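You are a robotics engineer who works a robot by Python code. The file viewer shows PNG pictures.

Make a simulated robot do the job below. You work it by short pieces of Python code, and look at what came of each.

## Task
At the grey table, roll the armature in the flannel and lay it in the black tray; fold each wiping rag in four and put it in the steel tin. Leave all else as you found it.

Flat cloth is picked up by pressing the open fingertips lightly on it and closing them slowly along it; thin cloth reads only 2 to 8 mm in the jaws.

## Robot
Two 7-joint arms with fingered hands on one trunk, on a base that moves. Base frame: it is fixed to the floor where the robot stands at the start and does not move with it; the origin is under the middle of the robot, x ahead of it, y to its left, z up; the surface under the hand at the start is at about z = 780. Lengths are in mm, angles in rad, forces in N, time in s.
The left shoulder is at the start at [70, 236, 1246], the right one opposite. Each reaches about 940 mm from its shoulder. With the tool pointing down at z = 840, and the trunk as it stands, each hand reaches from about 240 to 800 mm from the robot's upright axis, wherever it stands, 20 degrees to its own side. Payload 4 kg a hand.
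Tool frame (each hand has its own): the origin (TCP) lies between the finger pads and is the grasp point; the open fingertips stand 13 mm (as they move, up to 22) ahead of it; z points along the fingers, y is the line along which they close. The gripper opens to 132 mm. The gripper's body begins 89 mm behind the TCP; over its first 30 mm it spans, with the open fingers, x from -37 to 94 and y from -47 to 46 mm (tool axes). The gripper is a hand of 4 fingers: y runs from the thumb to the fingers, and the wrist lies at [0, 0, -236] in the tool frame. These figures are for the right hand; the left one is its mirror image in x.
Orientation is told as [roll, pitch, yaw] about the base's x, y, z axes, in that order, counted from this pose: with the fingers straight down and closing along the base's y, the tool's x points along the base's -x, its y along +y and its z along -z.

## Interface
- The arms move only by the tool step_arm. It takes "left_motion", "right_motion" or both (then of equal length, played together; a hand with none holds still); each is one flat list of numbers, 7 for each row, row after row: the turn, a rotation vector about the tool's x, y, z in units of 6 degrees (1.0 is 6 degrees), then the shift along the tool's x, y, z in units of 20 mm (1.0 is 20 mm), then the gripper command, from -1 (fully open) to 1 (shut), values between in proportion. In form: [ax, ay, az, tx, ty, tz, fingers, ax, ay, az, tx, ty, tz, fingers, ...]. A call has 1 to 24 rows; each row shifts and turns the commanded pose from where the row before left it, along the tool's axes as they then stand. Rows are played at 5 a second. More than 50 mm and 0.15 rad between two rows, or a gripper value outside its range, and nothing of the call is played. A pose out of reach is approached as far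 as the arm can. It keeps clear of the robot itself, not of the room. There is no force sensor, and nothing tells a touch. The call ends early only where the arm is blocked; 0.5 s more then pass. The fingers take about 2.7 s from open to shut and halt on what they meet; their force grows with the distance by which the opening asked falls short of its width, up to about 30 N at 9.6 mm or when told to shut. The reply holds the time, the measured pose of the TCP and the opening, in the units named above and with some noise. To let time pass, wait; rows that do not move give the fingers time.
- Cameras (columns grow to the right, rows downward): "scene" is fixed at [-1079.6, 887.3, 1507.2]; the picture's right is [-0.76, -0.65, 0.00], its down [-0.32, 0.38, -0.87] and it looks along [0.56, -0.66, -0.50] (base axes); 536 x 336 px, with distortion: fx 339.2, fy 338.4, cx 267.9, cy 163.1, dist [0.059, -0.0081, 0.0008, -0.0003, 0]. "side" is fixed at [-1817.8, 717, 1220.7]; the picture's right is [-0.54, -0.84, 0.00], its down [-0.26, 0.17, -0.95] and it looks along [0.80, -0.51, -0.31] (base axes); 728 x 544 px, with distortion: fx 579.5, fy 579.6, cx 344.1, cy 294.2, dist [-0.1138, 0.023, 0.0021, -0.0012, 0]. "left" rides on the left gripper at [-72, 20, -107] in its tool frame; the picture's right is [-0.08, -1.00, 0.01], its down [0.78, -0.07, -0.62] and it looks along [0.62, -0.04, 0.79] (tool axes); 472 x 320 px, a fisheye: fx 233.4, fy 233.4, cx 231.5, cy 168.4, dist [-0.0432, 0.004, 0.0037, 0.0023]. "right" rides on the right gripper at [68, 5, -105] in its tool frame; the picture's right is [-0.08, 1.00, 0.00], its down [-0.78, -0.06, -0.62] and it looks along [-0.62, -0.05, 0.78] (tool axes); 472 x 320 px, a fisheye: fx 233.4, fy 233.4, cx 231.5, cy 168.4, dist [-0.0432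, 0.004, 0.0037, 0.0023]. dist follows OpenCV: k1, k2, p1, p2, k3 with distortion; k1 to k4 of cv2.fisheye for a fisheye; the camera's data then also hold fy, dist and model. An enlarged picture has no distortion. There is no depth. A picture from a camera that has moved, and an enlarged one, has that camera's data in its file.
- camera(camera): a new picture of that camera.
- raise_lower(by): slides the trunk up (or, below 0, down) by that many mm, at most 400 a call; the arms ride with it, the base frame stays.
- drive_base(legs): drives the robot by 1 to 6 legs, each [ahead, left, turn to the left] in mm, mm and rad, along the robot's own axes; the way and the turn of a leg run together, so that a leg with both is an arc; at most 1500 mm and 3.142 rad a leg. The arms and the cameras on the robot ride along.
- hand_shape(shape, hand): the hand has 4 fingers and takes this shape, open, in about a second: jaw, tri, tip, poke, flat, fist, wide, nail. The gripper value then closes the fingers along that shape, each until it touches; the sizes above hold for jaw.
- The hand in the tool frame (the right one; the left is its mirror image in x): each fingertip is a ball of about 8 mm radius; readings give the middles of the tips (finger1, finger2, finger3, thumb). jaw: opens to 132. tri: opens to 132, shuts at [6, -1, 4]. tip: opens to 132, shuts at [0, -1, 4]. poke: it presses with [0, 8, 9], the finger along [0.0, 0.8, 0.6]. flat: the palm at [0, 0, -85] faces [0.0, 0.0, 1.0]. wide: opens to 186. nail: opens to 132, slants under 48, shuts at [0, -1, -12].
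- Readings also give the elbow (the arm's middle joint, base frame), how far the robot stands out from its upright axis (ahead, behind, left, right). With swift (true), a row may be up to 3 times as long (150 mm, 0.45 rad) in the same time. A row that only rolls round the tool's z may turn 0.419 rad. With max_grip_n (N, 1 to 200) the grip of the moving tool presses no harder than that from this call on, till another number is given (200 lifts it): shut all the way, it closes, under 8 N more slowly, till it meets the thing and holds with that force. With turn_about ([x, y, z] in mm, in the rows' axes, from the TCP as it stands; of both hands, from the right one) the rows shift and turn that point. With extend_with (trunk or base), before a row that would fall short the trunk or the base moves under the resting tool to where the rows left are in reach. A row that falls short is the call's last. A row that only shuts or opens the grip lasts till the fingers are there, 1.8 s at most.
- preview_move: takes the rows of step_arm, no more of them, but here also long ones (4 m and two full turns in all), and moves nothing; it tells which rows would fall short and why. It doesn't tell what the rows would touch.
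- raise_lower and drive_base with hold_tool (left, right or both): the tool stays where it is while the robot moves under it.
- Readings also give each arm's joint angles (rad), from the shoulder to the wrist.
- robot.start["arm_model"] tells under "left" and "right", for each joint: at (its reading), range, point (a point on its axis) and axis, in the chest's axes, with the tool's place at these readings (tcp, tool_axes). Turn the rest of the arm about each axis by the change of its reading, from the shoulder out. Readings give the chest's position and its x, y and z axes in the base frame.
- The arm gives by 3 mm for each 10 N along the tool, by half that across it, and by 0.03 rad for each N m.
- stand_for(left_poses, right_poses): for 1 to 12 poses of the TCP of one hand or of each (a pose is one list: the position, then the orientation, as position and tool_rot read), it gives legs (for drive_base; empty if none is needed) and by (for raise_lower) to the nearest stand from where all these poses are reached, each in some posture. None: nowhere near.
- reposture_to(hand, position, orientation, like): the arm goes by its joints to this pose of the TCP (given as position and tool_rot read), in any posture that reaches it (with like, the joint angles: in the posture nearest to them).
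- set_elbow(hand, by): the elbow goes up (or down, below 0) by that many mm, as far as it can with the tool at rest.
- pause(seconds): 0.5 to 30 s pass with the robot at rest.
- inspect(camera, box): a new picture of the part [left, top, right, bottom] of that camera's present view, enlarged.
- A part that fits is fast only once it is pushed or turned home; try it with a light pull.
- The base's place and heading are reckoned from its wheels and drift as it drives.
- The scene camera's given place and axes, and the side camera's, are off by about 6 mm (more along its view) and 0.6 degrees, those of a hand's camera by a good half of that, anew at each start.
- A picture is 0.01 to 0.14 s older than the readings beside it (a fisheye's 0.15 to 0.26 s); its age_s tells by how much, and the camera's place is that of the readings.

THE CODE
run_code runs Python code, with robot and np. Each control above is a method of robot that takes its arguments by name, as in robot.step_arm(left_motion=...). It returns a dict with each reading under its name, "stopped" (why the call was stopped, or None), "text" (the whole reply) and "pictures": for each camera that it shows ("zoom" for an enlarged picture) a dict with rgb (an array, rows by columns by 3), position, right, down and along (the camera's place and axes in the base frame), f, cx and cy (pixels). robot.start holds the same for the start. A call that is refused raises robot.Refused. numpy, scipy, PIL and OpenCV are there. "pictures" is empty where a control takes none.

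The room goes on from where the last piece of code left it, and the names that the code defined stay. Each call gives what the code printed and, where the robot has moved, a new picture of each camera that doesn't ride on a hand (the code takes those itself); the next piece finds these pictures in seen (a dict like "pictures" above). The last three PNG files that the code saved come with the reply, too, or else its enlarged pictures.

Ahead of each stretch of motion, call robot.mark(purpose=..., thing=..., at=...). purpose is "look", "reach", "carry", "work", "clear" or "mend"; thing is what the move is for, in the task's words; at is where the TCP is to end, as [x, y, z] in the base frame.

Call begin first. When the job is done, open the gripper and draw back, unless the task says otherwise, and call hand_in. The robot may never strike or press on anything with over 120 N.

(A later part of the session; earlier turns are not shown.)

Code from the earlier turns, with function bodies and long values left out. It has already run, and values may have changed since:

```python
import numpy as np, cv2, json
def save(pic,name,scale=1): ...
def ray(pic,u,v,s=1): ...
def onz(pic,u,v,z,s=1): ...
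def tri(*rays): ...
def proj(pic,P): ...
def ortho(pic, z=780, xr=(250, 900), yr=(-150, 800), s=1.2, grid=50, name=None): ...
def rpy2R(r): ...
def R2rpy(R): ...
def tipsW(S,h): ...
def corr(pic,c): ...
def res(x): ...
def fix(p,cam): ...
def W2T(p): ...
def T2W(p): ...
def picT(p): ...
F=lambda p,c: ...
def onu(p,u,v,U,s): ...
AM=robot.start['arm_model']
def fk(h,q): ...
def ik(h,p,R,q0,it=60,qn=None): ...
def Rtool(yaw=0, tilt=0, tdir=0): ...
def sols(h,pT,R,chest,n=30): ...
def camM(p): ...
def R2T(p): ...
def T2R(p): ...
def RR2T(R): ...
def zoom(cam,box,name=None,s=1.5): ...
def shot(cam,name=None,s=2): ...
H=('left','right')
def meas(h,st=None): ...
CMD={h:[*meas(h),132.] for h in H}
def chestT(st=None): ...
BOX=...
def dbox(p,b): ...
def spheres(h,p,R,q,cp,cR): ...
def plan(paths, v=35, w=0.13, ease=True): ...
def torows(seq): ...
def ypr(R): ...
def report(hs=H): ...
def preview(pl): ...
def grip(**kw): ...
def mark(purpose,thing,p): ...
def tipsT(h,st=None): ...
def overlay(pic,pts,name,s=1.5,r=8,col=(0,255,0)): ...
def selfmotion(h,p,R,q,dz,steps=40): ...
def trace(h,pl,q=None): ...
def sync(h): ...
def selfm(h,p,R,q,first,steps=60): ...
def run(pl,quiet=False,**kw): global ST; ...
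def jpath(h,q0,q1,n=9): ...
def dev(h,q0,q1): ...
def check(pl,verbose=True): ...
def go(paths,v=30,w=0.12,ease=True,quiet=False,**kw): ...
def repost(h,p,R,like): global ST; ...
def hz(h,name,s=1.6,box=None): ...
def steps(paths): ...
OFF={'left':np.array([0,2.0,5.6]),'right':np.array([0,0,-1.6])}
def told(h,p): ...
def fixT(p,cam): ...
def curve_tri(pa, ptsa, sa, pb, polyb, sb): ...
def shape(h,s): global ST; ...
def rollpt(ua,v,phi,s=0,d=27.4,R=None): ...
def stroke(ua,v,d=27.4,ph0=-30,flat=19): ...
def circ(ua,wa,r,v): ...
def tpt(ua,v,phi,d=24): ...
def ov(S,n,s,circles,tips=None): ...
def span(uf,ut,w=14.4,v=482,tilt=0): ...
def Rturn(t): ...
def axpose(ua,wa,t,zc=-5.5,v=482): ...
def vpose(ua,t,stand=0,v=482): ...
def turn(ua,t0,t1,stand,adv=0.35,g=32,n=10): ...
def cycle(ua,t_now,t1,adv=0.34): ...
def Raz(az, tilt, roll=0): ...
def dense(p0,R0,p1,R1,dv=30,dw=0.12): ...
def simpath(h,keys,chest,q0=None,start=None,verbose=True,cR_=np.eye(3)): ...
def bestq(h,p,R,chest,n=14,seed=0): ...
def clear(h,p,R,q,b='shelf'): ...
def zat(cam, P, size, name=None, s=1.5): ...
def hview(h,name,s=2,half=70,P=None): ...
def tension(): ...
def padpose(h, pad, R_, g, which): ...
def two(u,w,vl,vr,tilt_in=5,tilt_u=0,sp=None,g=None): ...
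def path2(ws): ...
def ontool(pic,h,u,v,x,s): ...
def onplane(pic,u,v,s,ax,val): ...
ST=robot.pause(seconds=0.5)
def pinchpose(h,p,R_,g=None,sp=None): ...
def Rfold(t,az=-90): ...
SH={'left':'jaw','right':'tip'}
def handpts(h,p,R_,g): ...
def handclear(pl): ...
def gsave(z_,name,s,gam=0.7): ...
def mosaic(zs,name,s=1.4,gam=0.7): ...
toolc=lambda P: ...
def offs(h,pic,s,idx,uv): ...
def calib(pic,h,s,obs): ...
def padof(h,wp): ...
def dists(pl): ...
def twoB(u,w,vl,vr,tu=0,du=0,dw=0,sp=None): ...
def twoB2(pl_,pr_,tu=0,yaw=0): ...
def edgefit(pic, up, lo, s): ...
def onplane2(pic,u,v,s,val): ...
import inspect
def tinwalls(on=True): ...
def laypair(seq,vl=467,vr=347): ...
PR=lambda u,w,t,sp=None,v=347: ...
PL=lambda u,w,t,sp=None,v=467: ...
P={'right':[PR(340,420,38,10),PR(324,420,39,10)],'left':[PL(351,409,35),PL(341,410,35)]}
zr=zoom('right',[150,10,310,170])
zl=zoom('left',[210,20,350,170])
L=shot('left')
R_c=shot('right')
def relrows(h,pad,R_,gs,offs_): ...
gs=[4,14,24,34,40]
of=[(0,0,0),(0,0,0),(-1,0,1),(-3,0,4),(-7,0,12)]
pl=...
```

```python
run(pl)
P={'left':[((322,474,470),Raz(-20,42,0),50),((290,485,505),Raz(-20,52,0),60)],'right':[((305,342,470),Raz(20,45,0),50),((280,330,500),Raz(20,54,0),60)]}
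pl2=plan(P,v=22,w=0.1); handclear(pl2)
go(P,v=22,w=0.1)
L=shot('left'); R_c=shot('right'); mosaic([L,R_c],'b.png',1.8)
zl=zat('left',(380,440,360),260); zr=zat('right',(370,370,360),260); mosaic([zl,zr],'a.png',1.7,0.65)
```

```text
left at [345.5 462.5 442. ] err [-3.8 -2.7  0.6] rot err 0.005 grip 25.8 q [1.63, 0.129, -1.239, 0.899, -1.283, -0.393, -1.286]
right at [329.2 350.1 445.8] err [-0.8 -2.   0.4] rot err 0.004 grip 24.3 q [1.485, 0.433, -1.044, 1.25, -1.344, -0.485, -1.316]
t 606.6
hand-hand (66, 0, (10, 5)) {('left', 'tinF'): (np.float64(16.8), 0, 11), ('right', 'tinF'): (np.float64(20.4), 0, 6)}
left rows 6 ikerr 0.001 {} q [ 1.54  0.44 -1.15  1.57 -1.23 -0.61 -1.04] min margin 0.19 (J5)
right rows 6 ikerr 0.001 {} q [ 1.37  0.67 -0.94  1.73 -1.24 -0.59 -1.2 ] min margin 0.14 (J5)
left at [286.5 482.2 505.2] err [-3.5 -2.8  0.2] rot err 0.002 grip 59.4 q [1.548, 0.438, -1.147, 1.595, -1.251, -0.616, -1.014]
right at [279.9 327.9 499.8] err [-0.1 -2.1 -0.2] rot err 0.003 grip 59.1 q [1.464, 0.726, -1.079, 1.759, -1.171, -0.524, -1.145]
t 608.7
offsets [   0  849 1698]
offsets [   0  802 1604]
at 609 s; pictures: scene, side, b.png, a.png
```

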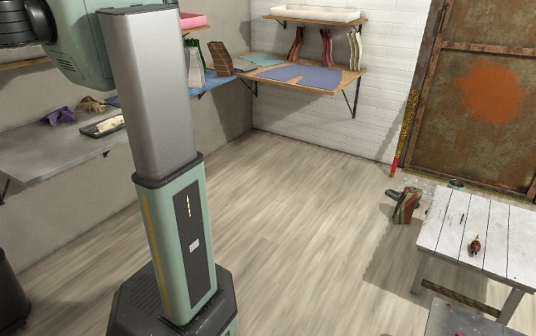

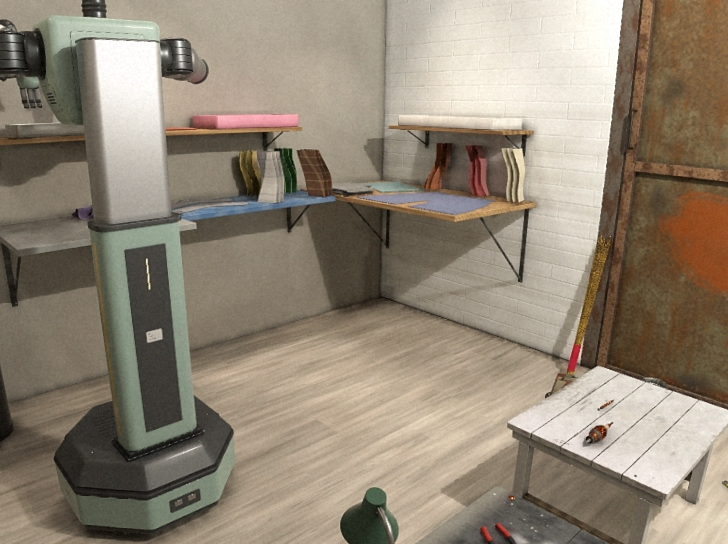

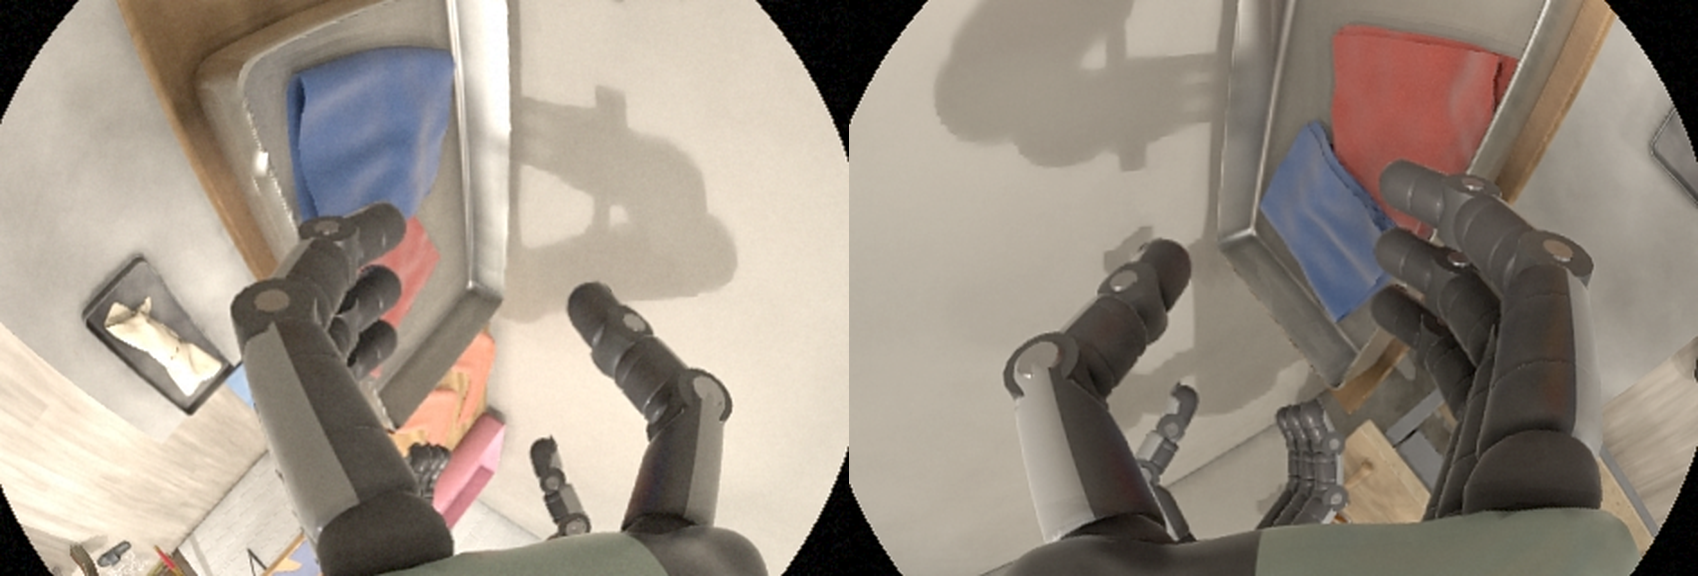

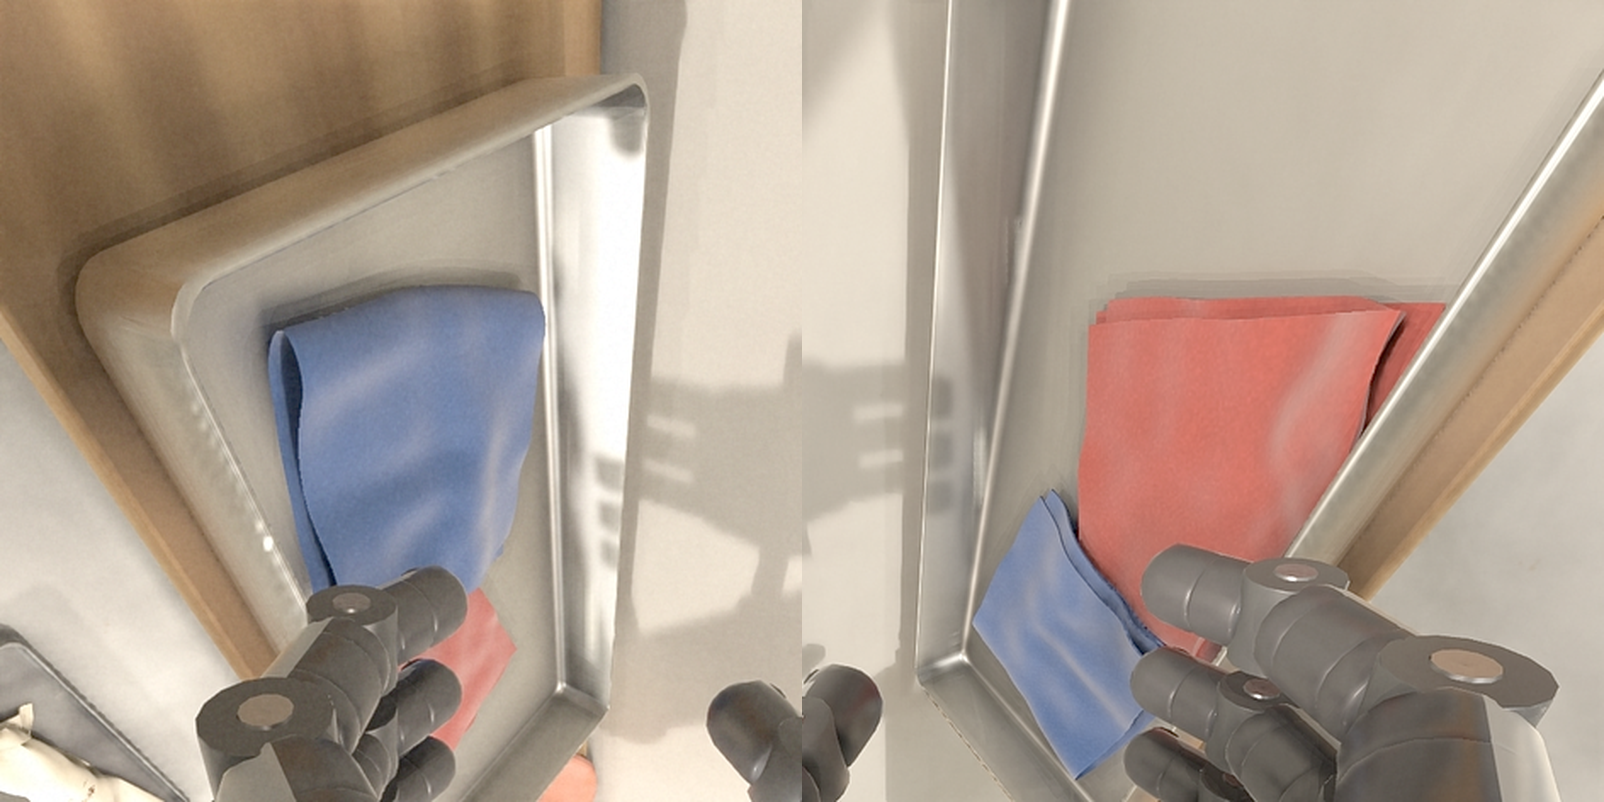

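```python
for nm,px in dict(fl=(275,335),bl=(543,295),br=(500,565)).items(): print('blue',nm,onz(zl,px[0],px[1],360,1.7).round())
for nm,px in dict(br=(1112,298),fr=(1400,312),bl=(1080,535),bluebr=(1050,492),bluebl=(975,625),bluefl=(1078,778)).items(): print('red',nm,onz(zr,px[0]-802,px[1],360,1.7).round())
z1=zat('scene',(430,290,20),230); z2=zat('scene',(435,85,20),230); mosaic([z1,z2],'a.png',1.7,0.6)
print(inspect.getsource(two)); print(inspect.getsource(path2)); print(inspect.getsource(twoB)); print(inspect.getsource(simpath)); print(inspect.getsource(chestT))
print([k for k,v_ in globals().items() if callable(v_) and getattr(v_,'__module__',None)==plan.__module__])
```

```text
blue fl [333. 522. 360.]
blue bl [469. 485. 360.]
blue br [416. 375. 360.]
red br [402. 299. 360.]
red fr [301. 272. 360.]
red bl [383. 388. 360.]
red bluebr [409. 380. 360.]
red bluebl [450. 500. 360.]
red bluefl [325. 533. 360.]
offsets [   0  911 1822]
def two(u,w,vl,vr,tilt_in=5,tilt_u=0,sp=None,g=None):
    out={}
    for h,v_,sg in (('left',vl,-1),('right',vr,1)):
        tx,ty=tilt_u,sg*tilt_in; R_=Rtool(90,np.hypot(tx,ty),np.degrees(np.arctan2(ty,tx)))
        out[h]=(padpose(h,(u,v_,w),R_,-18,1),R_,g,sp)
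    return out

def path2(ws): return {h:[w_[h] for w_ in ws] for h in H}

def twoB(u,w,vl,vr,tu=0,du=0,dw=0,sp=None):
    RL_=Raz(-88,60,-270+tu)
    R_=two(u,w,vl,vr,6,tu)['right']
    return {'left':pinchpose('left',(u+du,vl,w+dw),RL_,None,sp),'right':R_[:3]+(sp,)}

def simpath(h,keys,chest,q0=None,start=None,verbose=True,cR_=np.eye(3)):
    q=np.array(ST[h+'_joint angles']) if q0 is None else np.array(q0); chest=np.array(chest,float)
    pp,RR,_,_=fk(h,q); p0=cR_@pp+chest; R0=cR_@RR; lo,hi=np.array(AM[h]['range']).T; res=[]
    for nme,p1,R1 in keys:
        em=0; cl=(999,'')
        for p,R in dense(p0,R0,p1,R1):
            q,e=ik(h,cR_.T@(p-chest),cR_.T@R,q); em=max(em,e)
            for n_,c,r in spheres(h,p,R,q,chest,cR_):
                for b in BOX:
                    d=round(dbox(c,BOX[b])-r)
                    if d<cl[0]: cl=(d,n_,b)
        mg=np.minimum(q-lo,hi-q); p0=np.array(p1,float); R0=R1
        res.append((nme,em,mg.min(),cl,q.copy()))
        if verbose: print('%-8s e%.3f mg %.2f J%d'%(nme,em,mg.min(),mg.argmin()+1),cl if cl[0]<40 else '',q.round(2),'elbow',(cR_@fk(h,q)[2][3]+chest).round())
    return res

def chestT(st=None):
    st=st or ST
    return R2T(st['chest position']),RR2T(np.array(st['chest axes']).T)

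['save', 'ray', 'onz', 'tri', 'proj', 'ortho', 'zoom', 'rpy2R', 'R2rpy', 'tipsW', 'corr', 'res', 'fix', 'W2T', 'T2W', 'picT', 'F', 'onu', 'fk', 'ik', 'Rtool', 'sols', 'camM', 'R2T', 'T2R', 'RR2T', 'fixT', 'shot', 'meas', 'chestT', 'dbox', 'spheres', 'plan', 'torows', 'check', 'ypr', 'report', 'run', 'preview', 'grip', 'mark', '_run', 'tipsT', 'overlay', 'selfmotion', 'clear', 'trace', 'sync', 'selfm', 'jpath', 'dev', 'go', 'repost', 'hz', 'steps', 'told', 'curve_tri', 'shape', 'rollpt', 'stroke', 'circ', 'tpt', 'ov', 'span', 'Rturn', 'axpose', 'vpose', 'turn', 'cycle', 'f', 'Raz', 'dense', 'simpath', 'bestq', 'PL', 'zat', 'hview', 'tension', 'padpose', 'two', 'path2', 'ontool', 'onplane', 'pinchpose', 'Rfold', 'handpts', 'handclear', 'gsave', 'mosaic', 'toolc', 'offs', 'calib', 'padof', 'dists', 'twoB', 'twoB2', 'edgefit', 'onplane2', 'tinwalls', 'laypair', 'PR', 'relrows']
at 609 s; pictures: a.png
```

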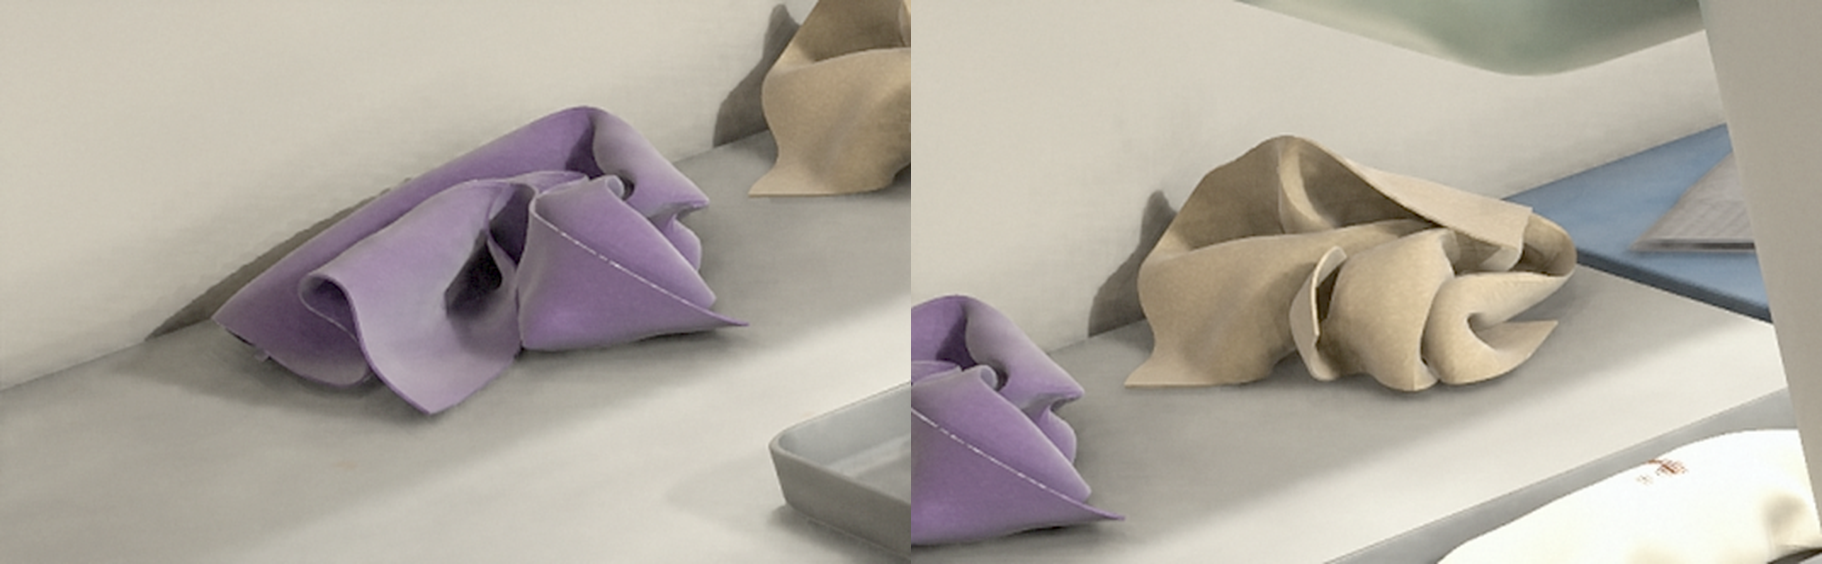

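```python
zp=zat('scene',(420,290,20),150); gsave(zp,'a.png',2.6,0.6)
for nm,px in dict(A=(432,412),B=(748,324),mid=(522,350),C=(217,320),top=(535,205)).items():
    print(nm,[onz(z1,px[0],px[1],w_,1.7).round() for w_ in (2,12,25,50)])
for nm,px in dict(A=(1127,385),B=(1557,321),C=(1531,208),D=(1330,380),E=(1420,390)).items():
    print('tan',nm,[onz(z2,px[0]-911,px[1],w_,1.7).round() for w_ in (2,12,25,50)])
cp,cR=chestT(); print(cp,cR.round(3)); print(z1['position'])
for h in H: print(h,(fk(h,np.array(ST[h+'_joint angles']))[2]@cR.T+cp).round(), np.array(AM[h]['range']).round(2).tolist())
print({k:v_ for k,v_ in ST.items() if k not in('text','pictures')})
```

```text
A [array([377., 333.,   2.]), array([353., 343.,  12.]), array([322., 357.,  25.]), array([263., 383.,  50.])]
B [array([355., 234.,   2.]), array([332., 246.,  12.]), array([302., 261.,  25.]), array([243., 291.,  50.])]
mid [array([400., 288.,   2.]), array([376., 299.,  12.]), array([344., 314.,  25.]), array([285., 342.,  50.])]
C [array([512., 330.,   2.]), array([486., 341.,  12.]), array([453., 354.,  25.]), array([389., 381.,  50.])]
top [array([518., 213.,   2.]), array([493., 225.,  12.]), array([459., 241.,  25.]), array([395., 271.,  50.])]
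tan A [array([462., 165.,   2.]), array([437., 178.,  12.]), array([405., 194.,  25.]), array([343., 226.,  50.])]
tan B [array([386.,  44.,   2.]), array([362.,  59.,  12.]), array([332.,  78.,  25.]), array([272., 114.,  50.])]
tan C [array([495., -23.,   2.]), array([470.,  -8.,  12.]), array([437.,  12.,  25.]), array([374.,  51.,  50.])]
tan D [array([405., 123.,   2.]), array([381., 137.,  12.]), array([350., 154.,  25.]), array([290., 188.,  50.])]
tan E [array([370., 112.,   2.]), array([347., 125.,  12.]), array([316., 143.,  25.]), array([257., 177.,  50.])]
[-439.73  458.98  593.1 ] [[ 1.  0.  0.]
 [-0.  1. -0.]
 [-0.  0.  1.]]
[-1329.34  1091.18   723.55]
left [[-374.  619.  594.]
 [-374.  692.  594.]
 [-280.  737.  592.]
 [ -47.  814.  599.]
 [  86.  592.  711.]
 [ 107.  544.  653.]
 [ 148.  529.  619.]] [[-1.15, 2.97], [-0.4, 2.57], [-2.57, 2.57], [0.03, 2.51], [-1.47, 1.47], [-2.01, 2.01], [-3.0, 3.0]]
right [[-374.  295.  593.]
 [-375.  221.  593.]
 [-297.  152.  584.]
 [ -97.   11.  577.]
 [  65.  211.  694.]
 [  96.  260.  641.]
 [ 138.  275.  609.]] [[-1.15, 2.97], [-0.4, 2.57], [-2.57, 2.57], [0.03, 2.51], [-1.47, 1.47], [-2.01, 2.01], [-3.0, 3.0]]
{'stopped': None, 'time': 608.7, 'left_position': [610.4, 511.7, 1284.2], 'left_tool_rot': [-0.908, -0.002, 1.365], 'left_grip_width': 59.4, 'left_shape': 'jaw', 'left_fingertips': [[-23.3, 37.1, 4.9], [0.3, 37.9, 4.4], [23.0, 37.7, 5.1], [-0.3, -39.1, 3.4]], 'left_joint angles': [1.548, 0.438, -1.147, 1.595, -1.251, -0.616, -1.014], 'left_elbow': [231.0, 794.0, 1378.0], 'right_position': [626.1, 358.0, 1278.8], 'right_tool_rot': [-0.941, 0.0, 2.067], 'right_grip_width': 59.1, 'right_shape': 'jaw', 'right_fingertips': [[23.0, 36.6, 4.9], [0.6, 39.1, 5.1], [-23.0, 38.1, 5.0], [-0.4, -39.1, 4.7]], 'right_joint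 angles': [1.464, 0.726, -1.079, 1.759, -1.171, -0.524, -1.145], 'right_elbow': [297.9, -6.8, 1358.1], "left joints allow a turn about the tool's z of": [2.618, -4.189], "right joints allow a turn about the tool's z of": [4.363, -1.92], 'trunk travel left (down, up)': [-853.0, 87.0], 'robot x, y, heading': [-112.4, 386.6, 0.144], 'stands out': [780.0, 290.0, 440.0, 530.0], 'chest position': [-104.9, 384.0, 1372.1], 'chest axes': [[0.9897, 0.1433, -0.0043], [-0.1433, 0.9897, 0.0005], [0.0043, 0.0001, 1.0]]}
at 609 s; pictures: a.png
```

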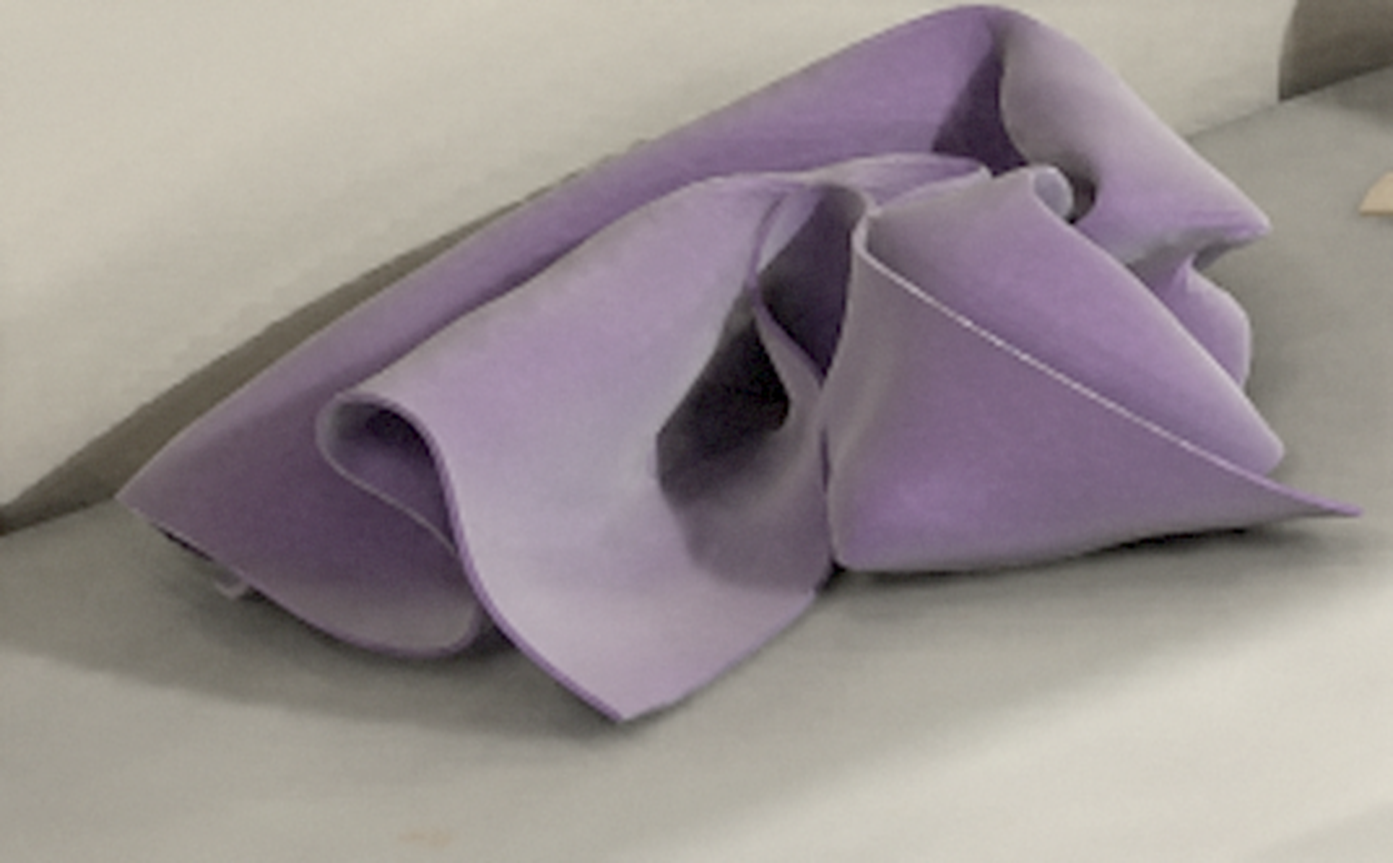

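```python
tinwalls(False)
P={'left':[((235,492,505),Raz(-24,54,0),60),((190,505,440),Raz(-30,52,0),60),((180,510,330),Raz(-35,50,0),60)],
   'right':[((235,312,498),Raz(24,54,0),60),((198,270,435),Raz(28,52,0),60),((200,205,320),Raz(34,48,0),60)]}
pl=plan(P,v=38,w=0.12); handclear(pl); print(check(pl))
```

```text
hand-hand (105, 0, (10, 5)) {}
left rows 9 ikerr 0.001 {} q [ 1.13  0.77 -1.2   1.99 -0.85 -0.6  -1.41] min margin 0.20 (J5)
right rows 9 ikerr 0.000 {} q [ 1.05  1.16 -1.11  1.88 -0.76 -0.19 -1.67] min margin 0.29 (J5)
True
at 609 s; pictures: none, as the robot has not moved
```

```python
report()
mark('reach','purple rag',(200,205,190))
P={'left':[((235,492,505),Raz(-24,54,0),60),((190,505,440),Raz(-30,52,0),60),((180,510,330),Raz(-35,50,0),60)],
   'right':[((235,312,498),Raz(24,54,0),60),((198,270,435),Raz(28,52,0),60),((200,205,320),Raz(34,48,0),60)]}
go(P,v=38,w=0.12)
c0=chestT()[0]
ST=robot.raise_lower(by=-130); print(ST['stopped'])
cp,cR=chestT(); dz=cp[2]-c0[2]; print(cp,dz)
for h in H: CMD[h][0]=CMD[h][0]+[0,0,dz]
report()
L=shot('left'); R_c=shot('right'); mosaic([L,R_c],'b.png',1.8)
zl=zat('left',(410,290,20),200); zr=zat('right',(410,290,20),200); mosaic([zl,zr],'a.png',1.9,0.6)
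```

```text
left at [286.5 482.2 505.2] err [-3.5 -2.8  0.2] rot err 0.002 grip 59.4 q [1.548, 0.438, -1.147, 1.595, -1.251, -0.616, -1.014]
right at [279.9 327.9 499.8] err [-0.1 -2.1 -0.2] rot err 0.003 grip 59.1 q [1.464, 0.726, -1.079, 1.759, -1.171, -0.524, -1.145]
left rows 9 ikerr 0.001 {} q [ 1.13  0.77 -1.2   1.99 -0.85 -0.6  -1.41] min margin 0.20 (J5)
right rows 9 ikerr 0.000 {} q [ 1.05  1.16 -1.11  1.88 -0.76 -0.19 -1.67] min margin 0.29 (J5)
left at [176.4 507.8 329.3] err [-3.6 -2.2 -0.7] rot err 0.004 grip 59.4 q [1.166, 0.777, -1.248, 2.009, -0.833, -0.613, -1.377]
right at [198.9 201.9 319.8] err [-1.1 -3.1 -0.2] rot err 0.007 grip 59.4 q [1.03, 1.18, -1.087, 1.888, -0.75, -0.185, -1.667]
t 611.0
None
[-441.84  459.09  464.8 ] -129.10000000000014
left at [175.5 507.7 200.8] err [-4.5 -2.3 -0.1] rot err 0.004 grip 59.4 q [1.166, 0.777, -1.248, 2.009, -0.834, -0.613, -1.375]
right at [198.7 202.6 190.1] err [-1.3 -2.4 -0.8] rot err 0.006 grip 59.4 q [1.033, 1.178, -1.094, 1.883, -0.749, -0.175, -1.674]
offsets [   0  849 1698]
offsets [   0  896 1792]
at 613 s; pictures: scene, side, b.png, a.png
```

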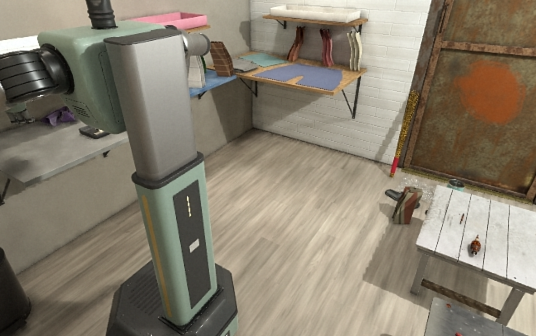

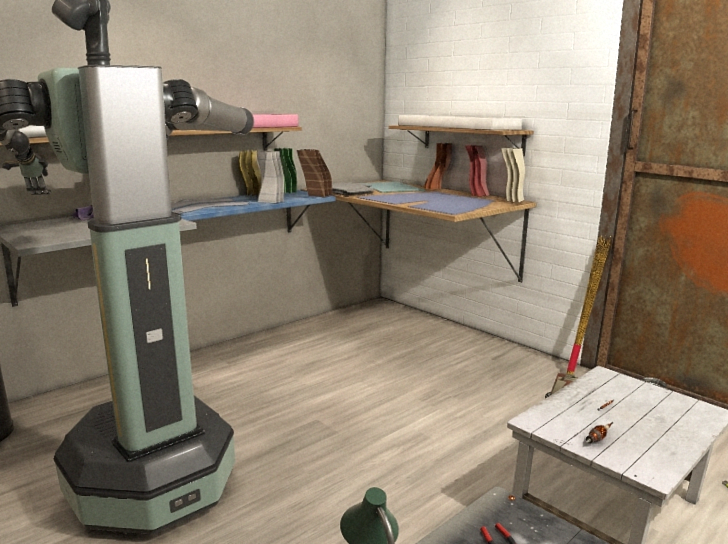

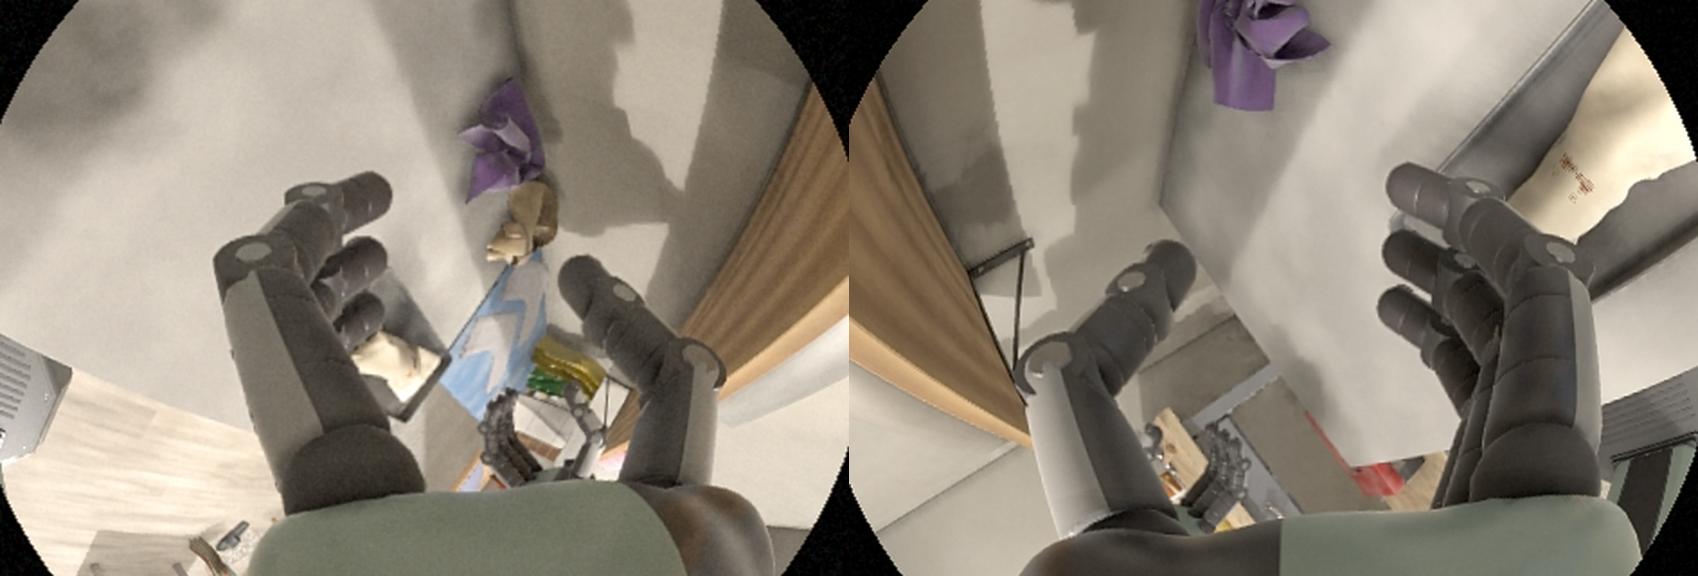

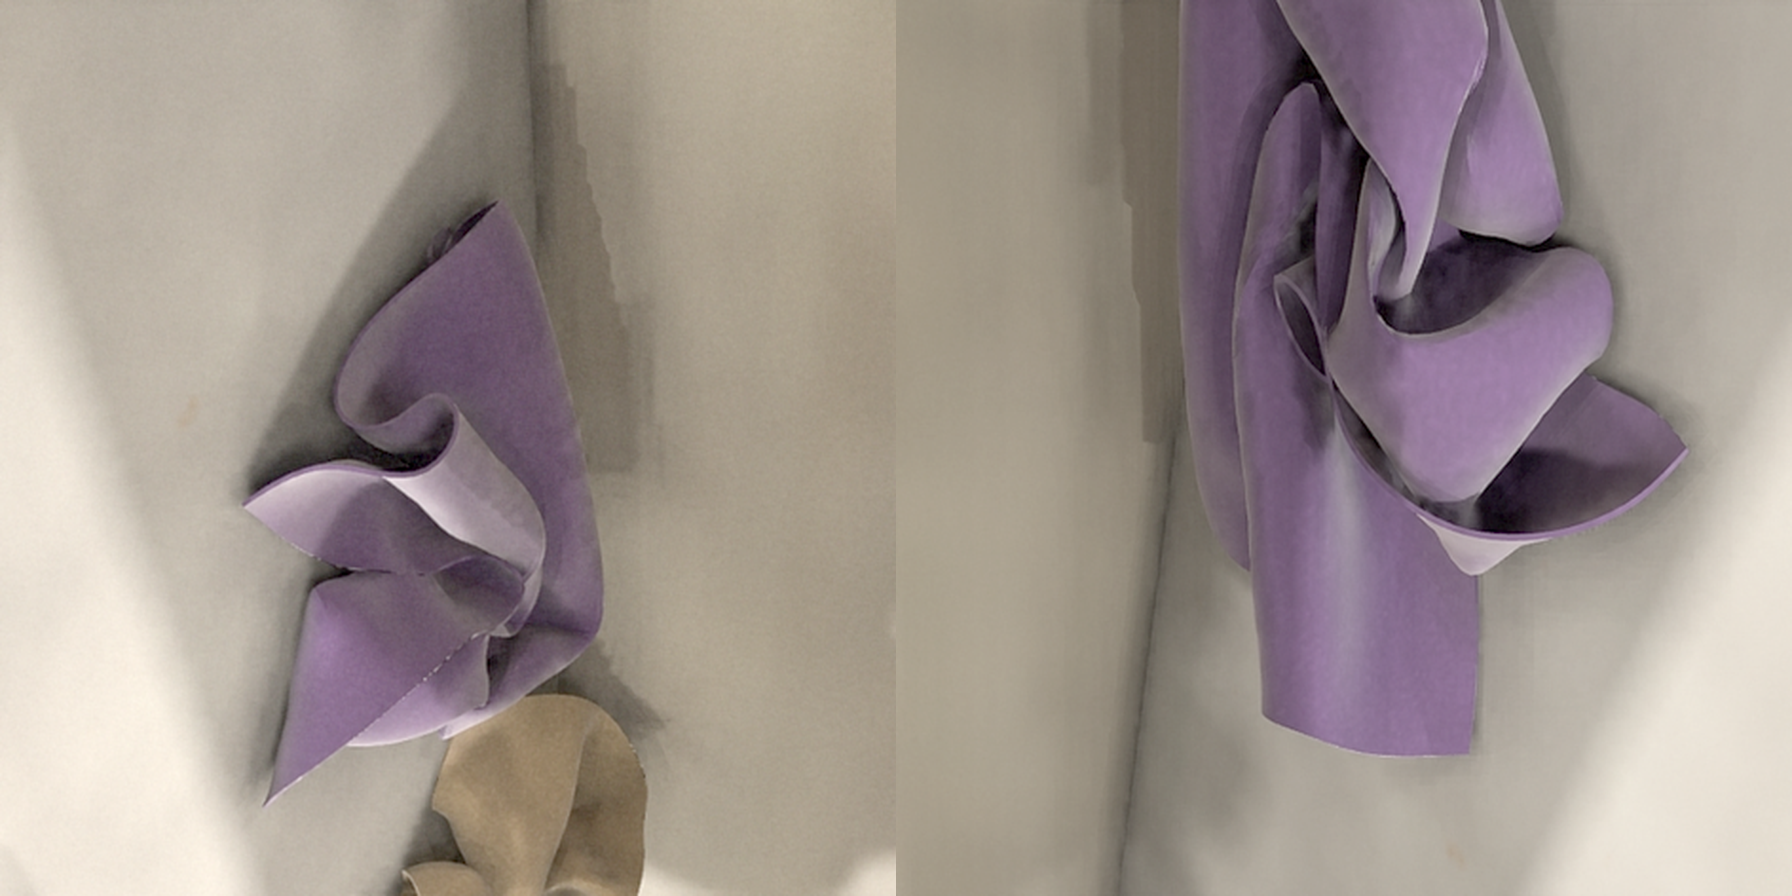

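```python
def T3(pl_,pr_,ps=None,s=1.9):
    rs=[]
    if pl_: rs.append(ray(zl,pl_[0],pl_[1],s))
    if pr_: rs.append(ray(zr,pr_[0]-896,pr_[1],s))
    if ps: rs.append(ray(zp,ps[0],ps[1],2.6))
    p,e=tri(*rs); return p.round(1),e
print('A',T3((245,505),(1470,753)),T3((245,505),(1470,753),(622,720)))
print('B',T3((265,805),(1688,450)),T3((265,805),(1688,450),(1360,512)))
print('knee',T3((315,590),(1475,574)),T3((315,590),(1475,574),(840,565)))
zl2=zat('left',(365,265,20),110); zr2=zat('right',(365,265,20),110); mosaic([zl2,zr2],'a.png',1.9,0.55)
```

```text
A (array([367.5, 329.8,   4.9]), [2.9, 2.9]) (array([368.8, 332.8,   4.2]), [3.8, 4.0, 4.1])
B (array([342.8, 235.1,   4.9]), [2.5, 2.5]) (array([343.5, 236.9,   5.3]), [1.9, 3.8, 3.0])
knee (array([381.1, 288.4,   9.4]), [2.3, 2.3]) (array([382.3, 291.1,   8.9]), [3.1, 3.5, 3.9])
offsets [   0  896 1792]
at 613 s; pictures: a.png
```

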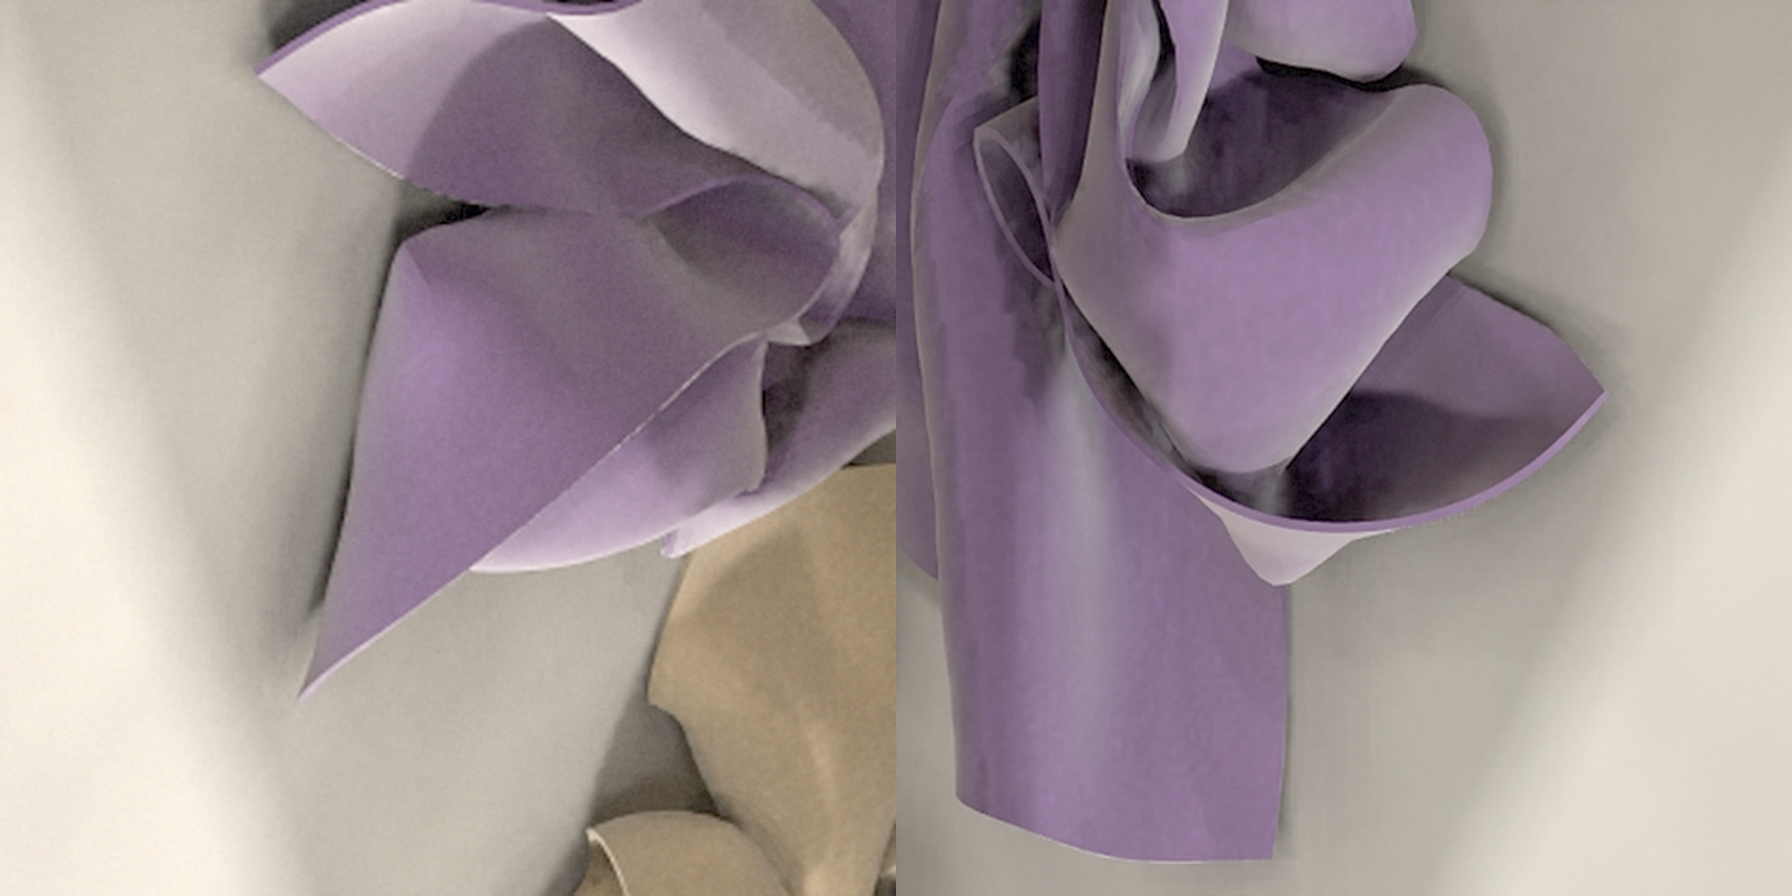

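```python
polyR=[(x-896,y) for x,y in [(1603,392),(1570,437),(1520,480),(1450,512),(1380,526),(1300,524),(1230,503),(1170,462),(1110,400),(1075,335),(1055,270),(1040,200),(1010,150),(985,128)]]
print('B rising hem'); o=curve_tri(zl2,[(302,698),(345,660),(400,620),(470,568),(540,512),(620,445),(700,378),(765,332),(820,290)],1.9,zr2,polyR,1.9)
for px in [(1603,392),(1550,328),(1452,272)]: print('B low hem',onz(zr2,px[0]-896,px[1],2,1.9).round())
print('A hem to arch'); o=curve_tri(zl,[(245,505),(280,482),(330,465),(385,472),(430,468),(455,435),(455,402)],1.9,zr,[(x-896,y) for x,y in [(1470,753),(1400,757),(1340,745),(1300,730),(1265,715)]],1.9)
print('A hem to B'); o=curve_tri(zl2,[(258,73),(320,127),(400,178),(470,202),(560,213)],1.9,zr2,[(x-896,y) for x,y in [(1273,857),(1283,750),(1288,590),(1280,500)]],1.9)
for px in [(1230,470),(1480,240),(1450,275)]: print('inner fold',onz(zr2,px[0]-896,px[1],15,1.9).round(),onz(zr2,px[0]-896,px[1],5,1.9).round())
print(zl2['position'],zr2['position'])
```

```text
B rising hem
(302, 698) [340.4 241.7  10.9] [0.0, 0.0]
(345, 660) [344.1 249.7  17.9] [0.0, 0.0]
(400, 620) [349.7 255.5  24.8] [0.1, 0.1]
(470, 568) [357.9 260.4  31.9] [0.1, 0.1]
(540, 512) [367.9 263.5  37.6] [0.0, 0.0]
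(620, 445) [381.6 263.7  41.8] [0.0, 0.0]
(700, 378) [397.9 260.3  43.9] [0.1, 0.1]
(765, 332) [415.6 250.4  42.6] [0.0, 0.0]
(820, 290) [425.2 249.2  44.6] [0.9, 0.9]
B low hem [342. 236.   2.]
B low hem [354. 235.   2.]
B low hem [373. 239.   2.]
A hem to arch
(245, 505) [368.6 331.5   8. ] [0.0, 0.0]
(280, 482) [374.8 335.4  15.5] [0.1, 0.1]
(330, 465) [382.5 336.7  26. ] [0.1, 0.1]
(385, 472) [387.4 333.6  38.2] [0.0, 0.0]
(430, 468) [393.6 331.7  46.9] [0.1, 0.1]
(455, 435) [400.5 334.9  47.9] [2.0, 2.0]
(455, 402) [405.2 339.3  44.5] [2.8, 2.8]
A hem to B
(258, 73) [382.6 313.6  -6.7] [0.0, 0.0]
(320, 127) [390.4 297.   -6.2] [0.0, 0.0]
(400, 178) [394.  285.3  -0.1] [1.8, 1.8]
(470, 202) [392.8 282.3   7.3] [5.6, 5.6]
(560, 213) [392.8 279.9  15.4] [10.9, 10.9]
inner fold [390. 277.  15.] [399. 284.   5.]
inner fold [361. 227.  15.] [368. 232.   5.]
inner fold [363. 233.  15.] [371. 238.   5.]
[136.09 619.37 244.  ] [172.41  99.28 261.3 ]
at 613 s; pictures: none, as the robot has not moved
```

```python
for px in [(315,660),(325,600),(340,540),(355,470),(375,350),(400,245)]: print('foot',onz(zl2,px[0],px[1],7,1.9).round())
cp,cR=chestT()
RB=Raz(48,40,90); padB=np.array([353,251,16.]); zB=RB[:,2]
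keys=[('pre',padB-90*zB,RB),('pinch',padB,RB),('up',padB+[-30,0,80],RB),('out',(200,300,190),Raz(48,30,90)),('hang',(130,380,370),Raz(80,25,90))]
r_=simpath('right',keys,cp)
```

```text
foot [349. 239.   7.]
foot [354. 246.   7.]
foot [360. 252.   7.]
foot [367. 260.   7.]
foot [376. 274.   7.]
foot [386. 284.   7.]
pre      e0.000 mg 0.45 J5  [ 1.11  0.62 -1.02  0.89 -1.02  0.03 -0.8 ] elbow [-102.   40.  349.]
pinch    e0.001 mg 0.20 J4 (26, 'cam', 'table') [ 1.23  0.24 -1.46  0.23 -0.8   0.43 -0.81] elbow [-50. 168. 355.]
up       e0.000 mg 0.33 J5 (25, 'wrist', 'shelf') [ 1.02  0.48 -0.67  0.85 -1.14 -0.25 -0.93] elbow [-93.  78. 322.]
out      e0.000 mg 0.04 J5 (26, 'wrist', 'shelf') [ 1.13  0.69 -0.88  1.58 -1.43 -0.28 -0.17] elbow [-111.   19.  364.]
hang     e0.000 mg 0.05 J5  [ 1.91  0.59 -1.49  1.56 -1.42  0.44 -0.3 ] elbow [-89.  54. 570.]
at 613 s; pictures: none, as the robot has not moved
```

```python
BOX['tray']=([86,13,0],[218,316,50])
mark('reach','corner of the purple rag',(353,251,16))
shape('right','tip'); SH['right']='tip'
def trunk(by):
    global ST,cp,cR
    c0=chestT()[0]; ST=robot.raise_lower(by=by); cp,cR=chestT(); dz=cp[2]-c0[2]
    for h in H: CMD[h][0]=CMD[h][0]+[0,0,dz]
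    print('trunk',ST['stopped'],cp.round(),round(dz,1))
trunk(-50)
RB=Raz(48,40,90); padB=np.array([354,250,16.]); zB=RB[:,2]
P={'right':[(told('right',(270,190,125)),Raz(42,44,55),60),(told('right',padB-55*zB),RB,22)]}
pl=plan(P,v=30,w=0.13); handclear(pl); print(check(pl)); print(ST['right_fingertips'])
```

```text
right tip None [[23.2, 99.4, -9.4], [-0.4, 73.1, 5.0], [-22.9, 98.0, -7.9], [0.0, -72.8, 4.4]]
trunk None [-442.  459.  415.] -49.6
hand-hand (201, 13, (15, 5)) {('right', 'tray'): (np.float64(3.8), 12, 10)}
right rows 13 ikerr 0.000 {'shelf': (36, 'j5', 13), 'tray': (23, 'cam', 13)} q [ 1.18  0.57 -1.05  0.83 -1.04  0.03 -0.78] min margin 0.43 (J5)
True
[[22.3, 101.4, -12.0], [-0.1, 73.6, 5.2], [-22.4, 103.1, -13.9], [-0.1, -74.7, 3.4]]
at 615 s; pictures: scene, side
```

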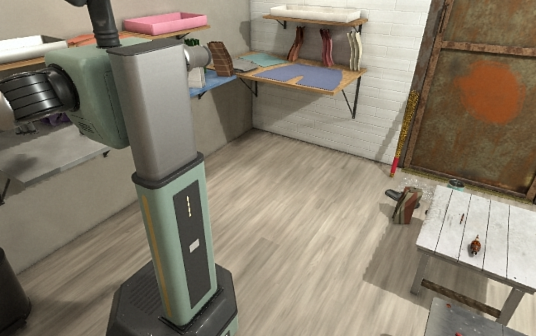

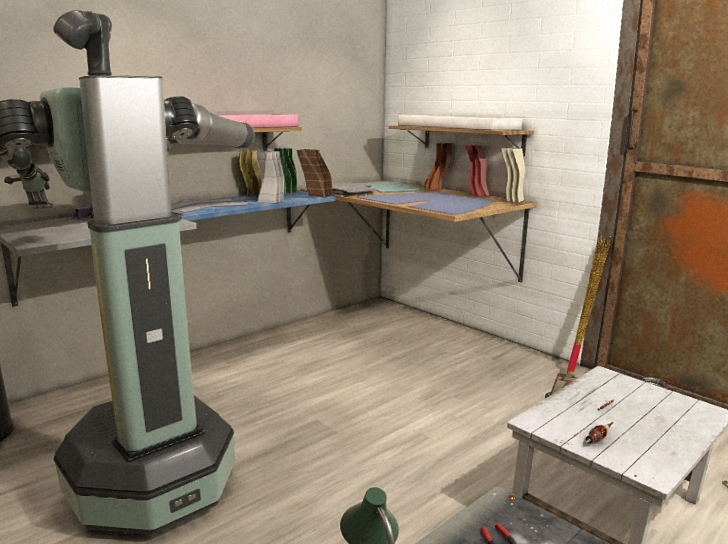

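```python
P={'right':[(told('right',(280,192,122)),Raz(42,44,55),60),(told('right',padB-50*zB),RB,22)]}
pl=plan(P,v=30,w=0.13); handclear(pl)
go(P,v=30,w=0.13)
R_c=shot('right'); gsave(R_c,'b.png',2.5,0.6)
zl2=zat('left',(345,240,30),120); zr2=zat('right',(350,245,25),110); mosaic([zl2,zr2],'a.png',1.9,0.55)
print((tipsT('right')-OFF['right']).round(1))
```

```text
hand-hand (201, 13, (15, 5)) {('right', 'tray'): (np.float64(3.1), 11, 10)}
right rows 13 ikerr 0.000 {'shelf': (36, 'j5', 13), 'tray': (21, 'cam', 13)} q [ 1.18  0.56 -1.04  0.8  -1.04  0.03 -0.8 ] min margin 0.43 (J5)
right at [331.6 224.6  51.4] err [-0.9 -1.5 -1.3] rot err 0.002 grip 25.2 q [1.168, 0.581, -1.028, 0.846, -1.038, 0.021, -0.787]
t 618.4
offsets [   0  896 1792]
[[237.4 274.4  47.8]
 [318.5 240.2  48.5]
 [263.9 299.8  75.5]
 [348.6 212.1  50.9]]
at 618 s; pictures: scene, side, b.png, a.png
```

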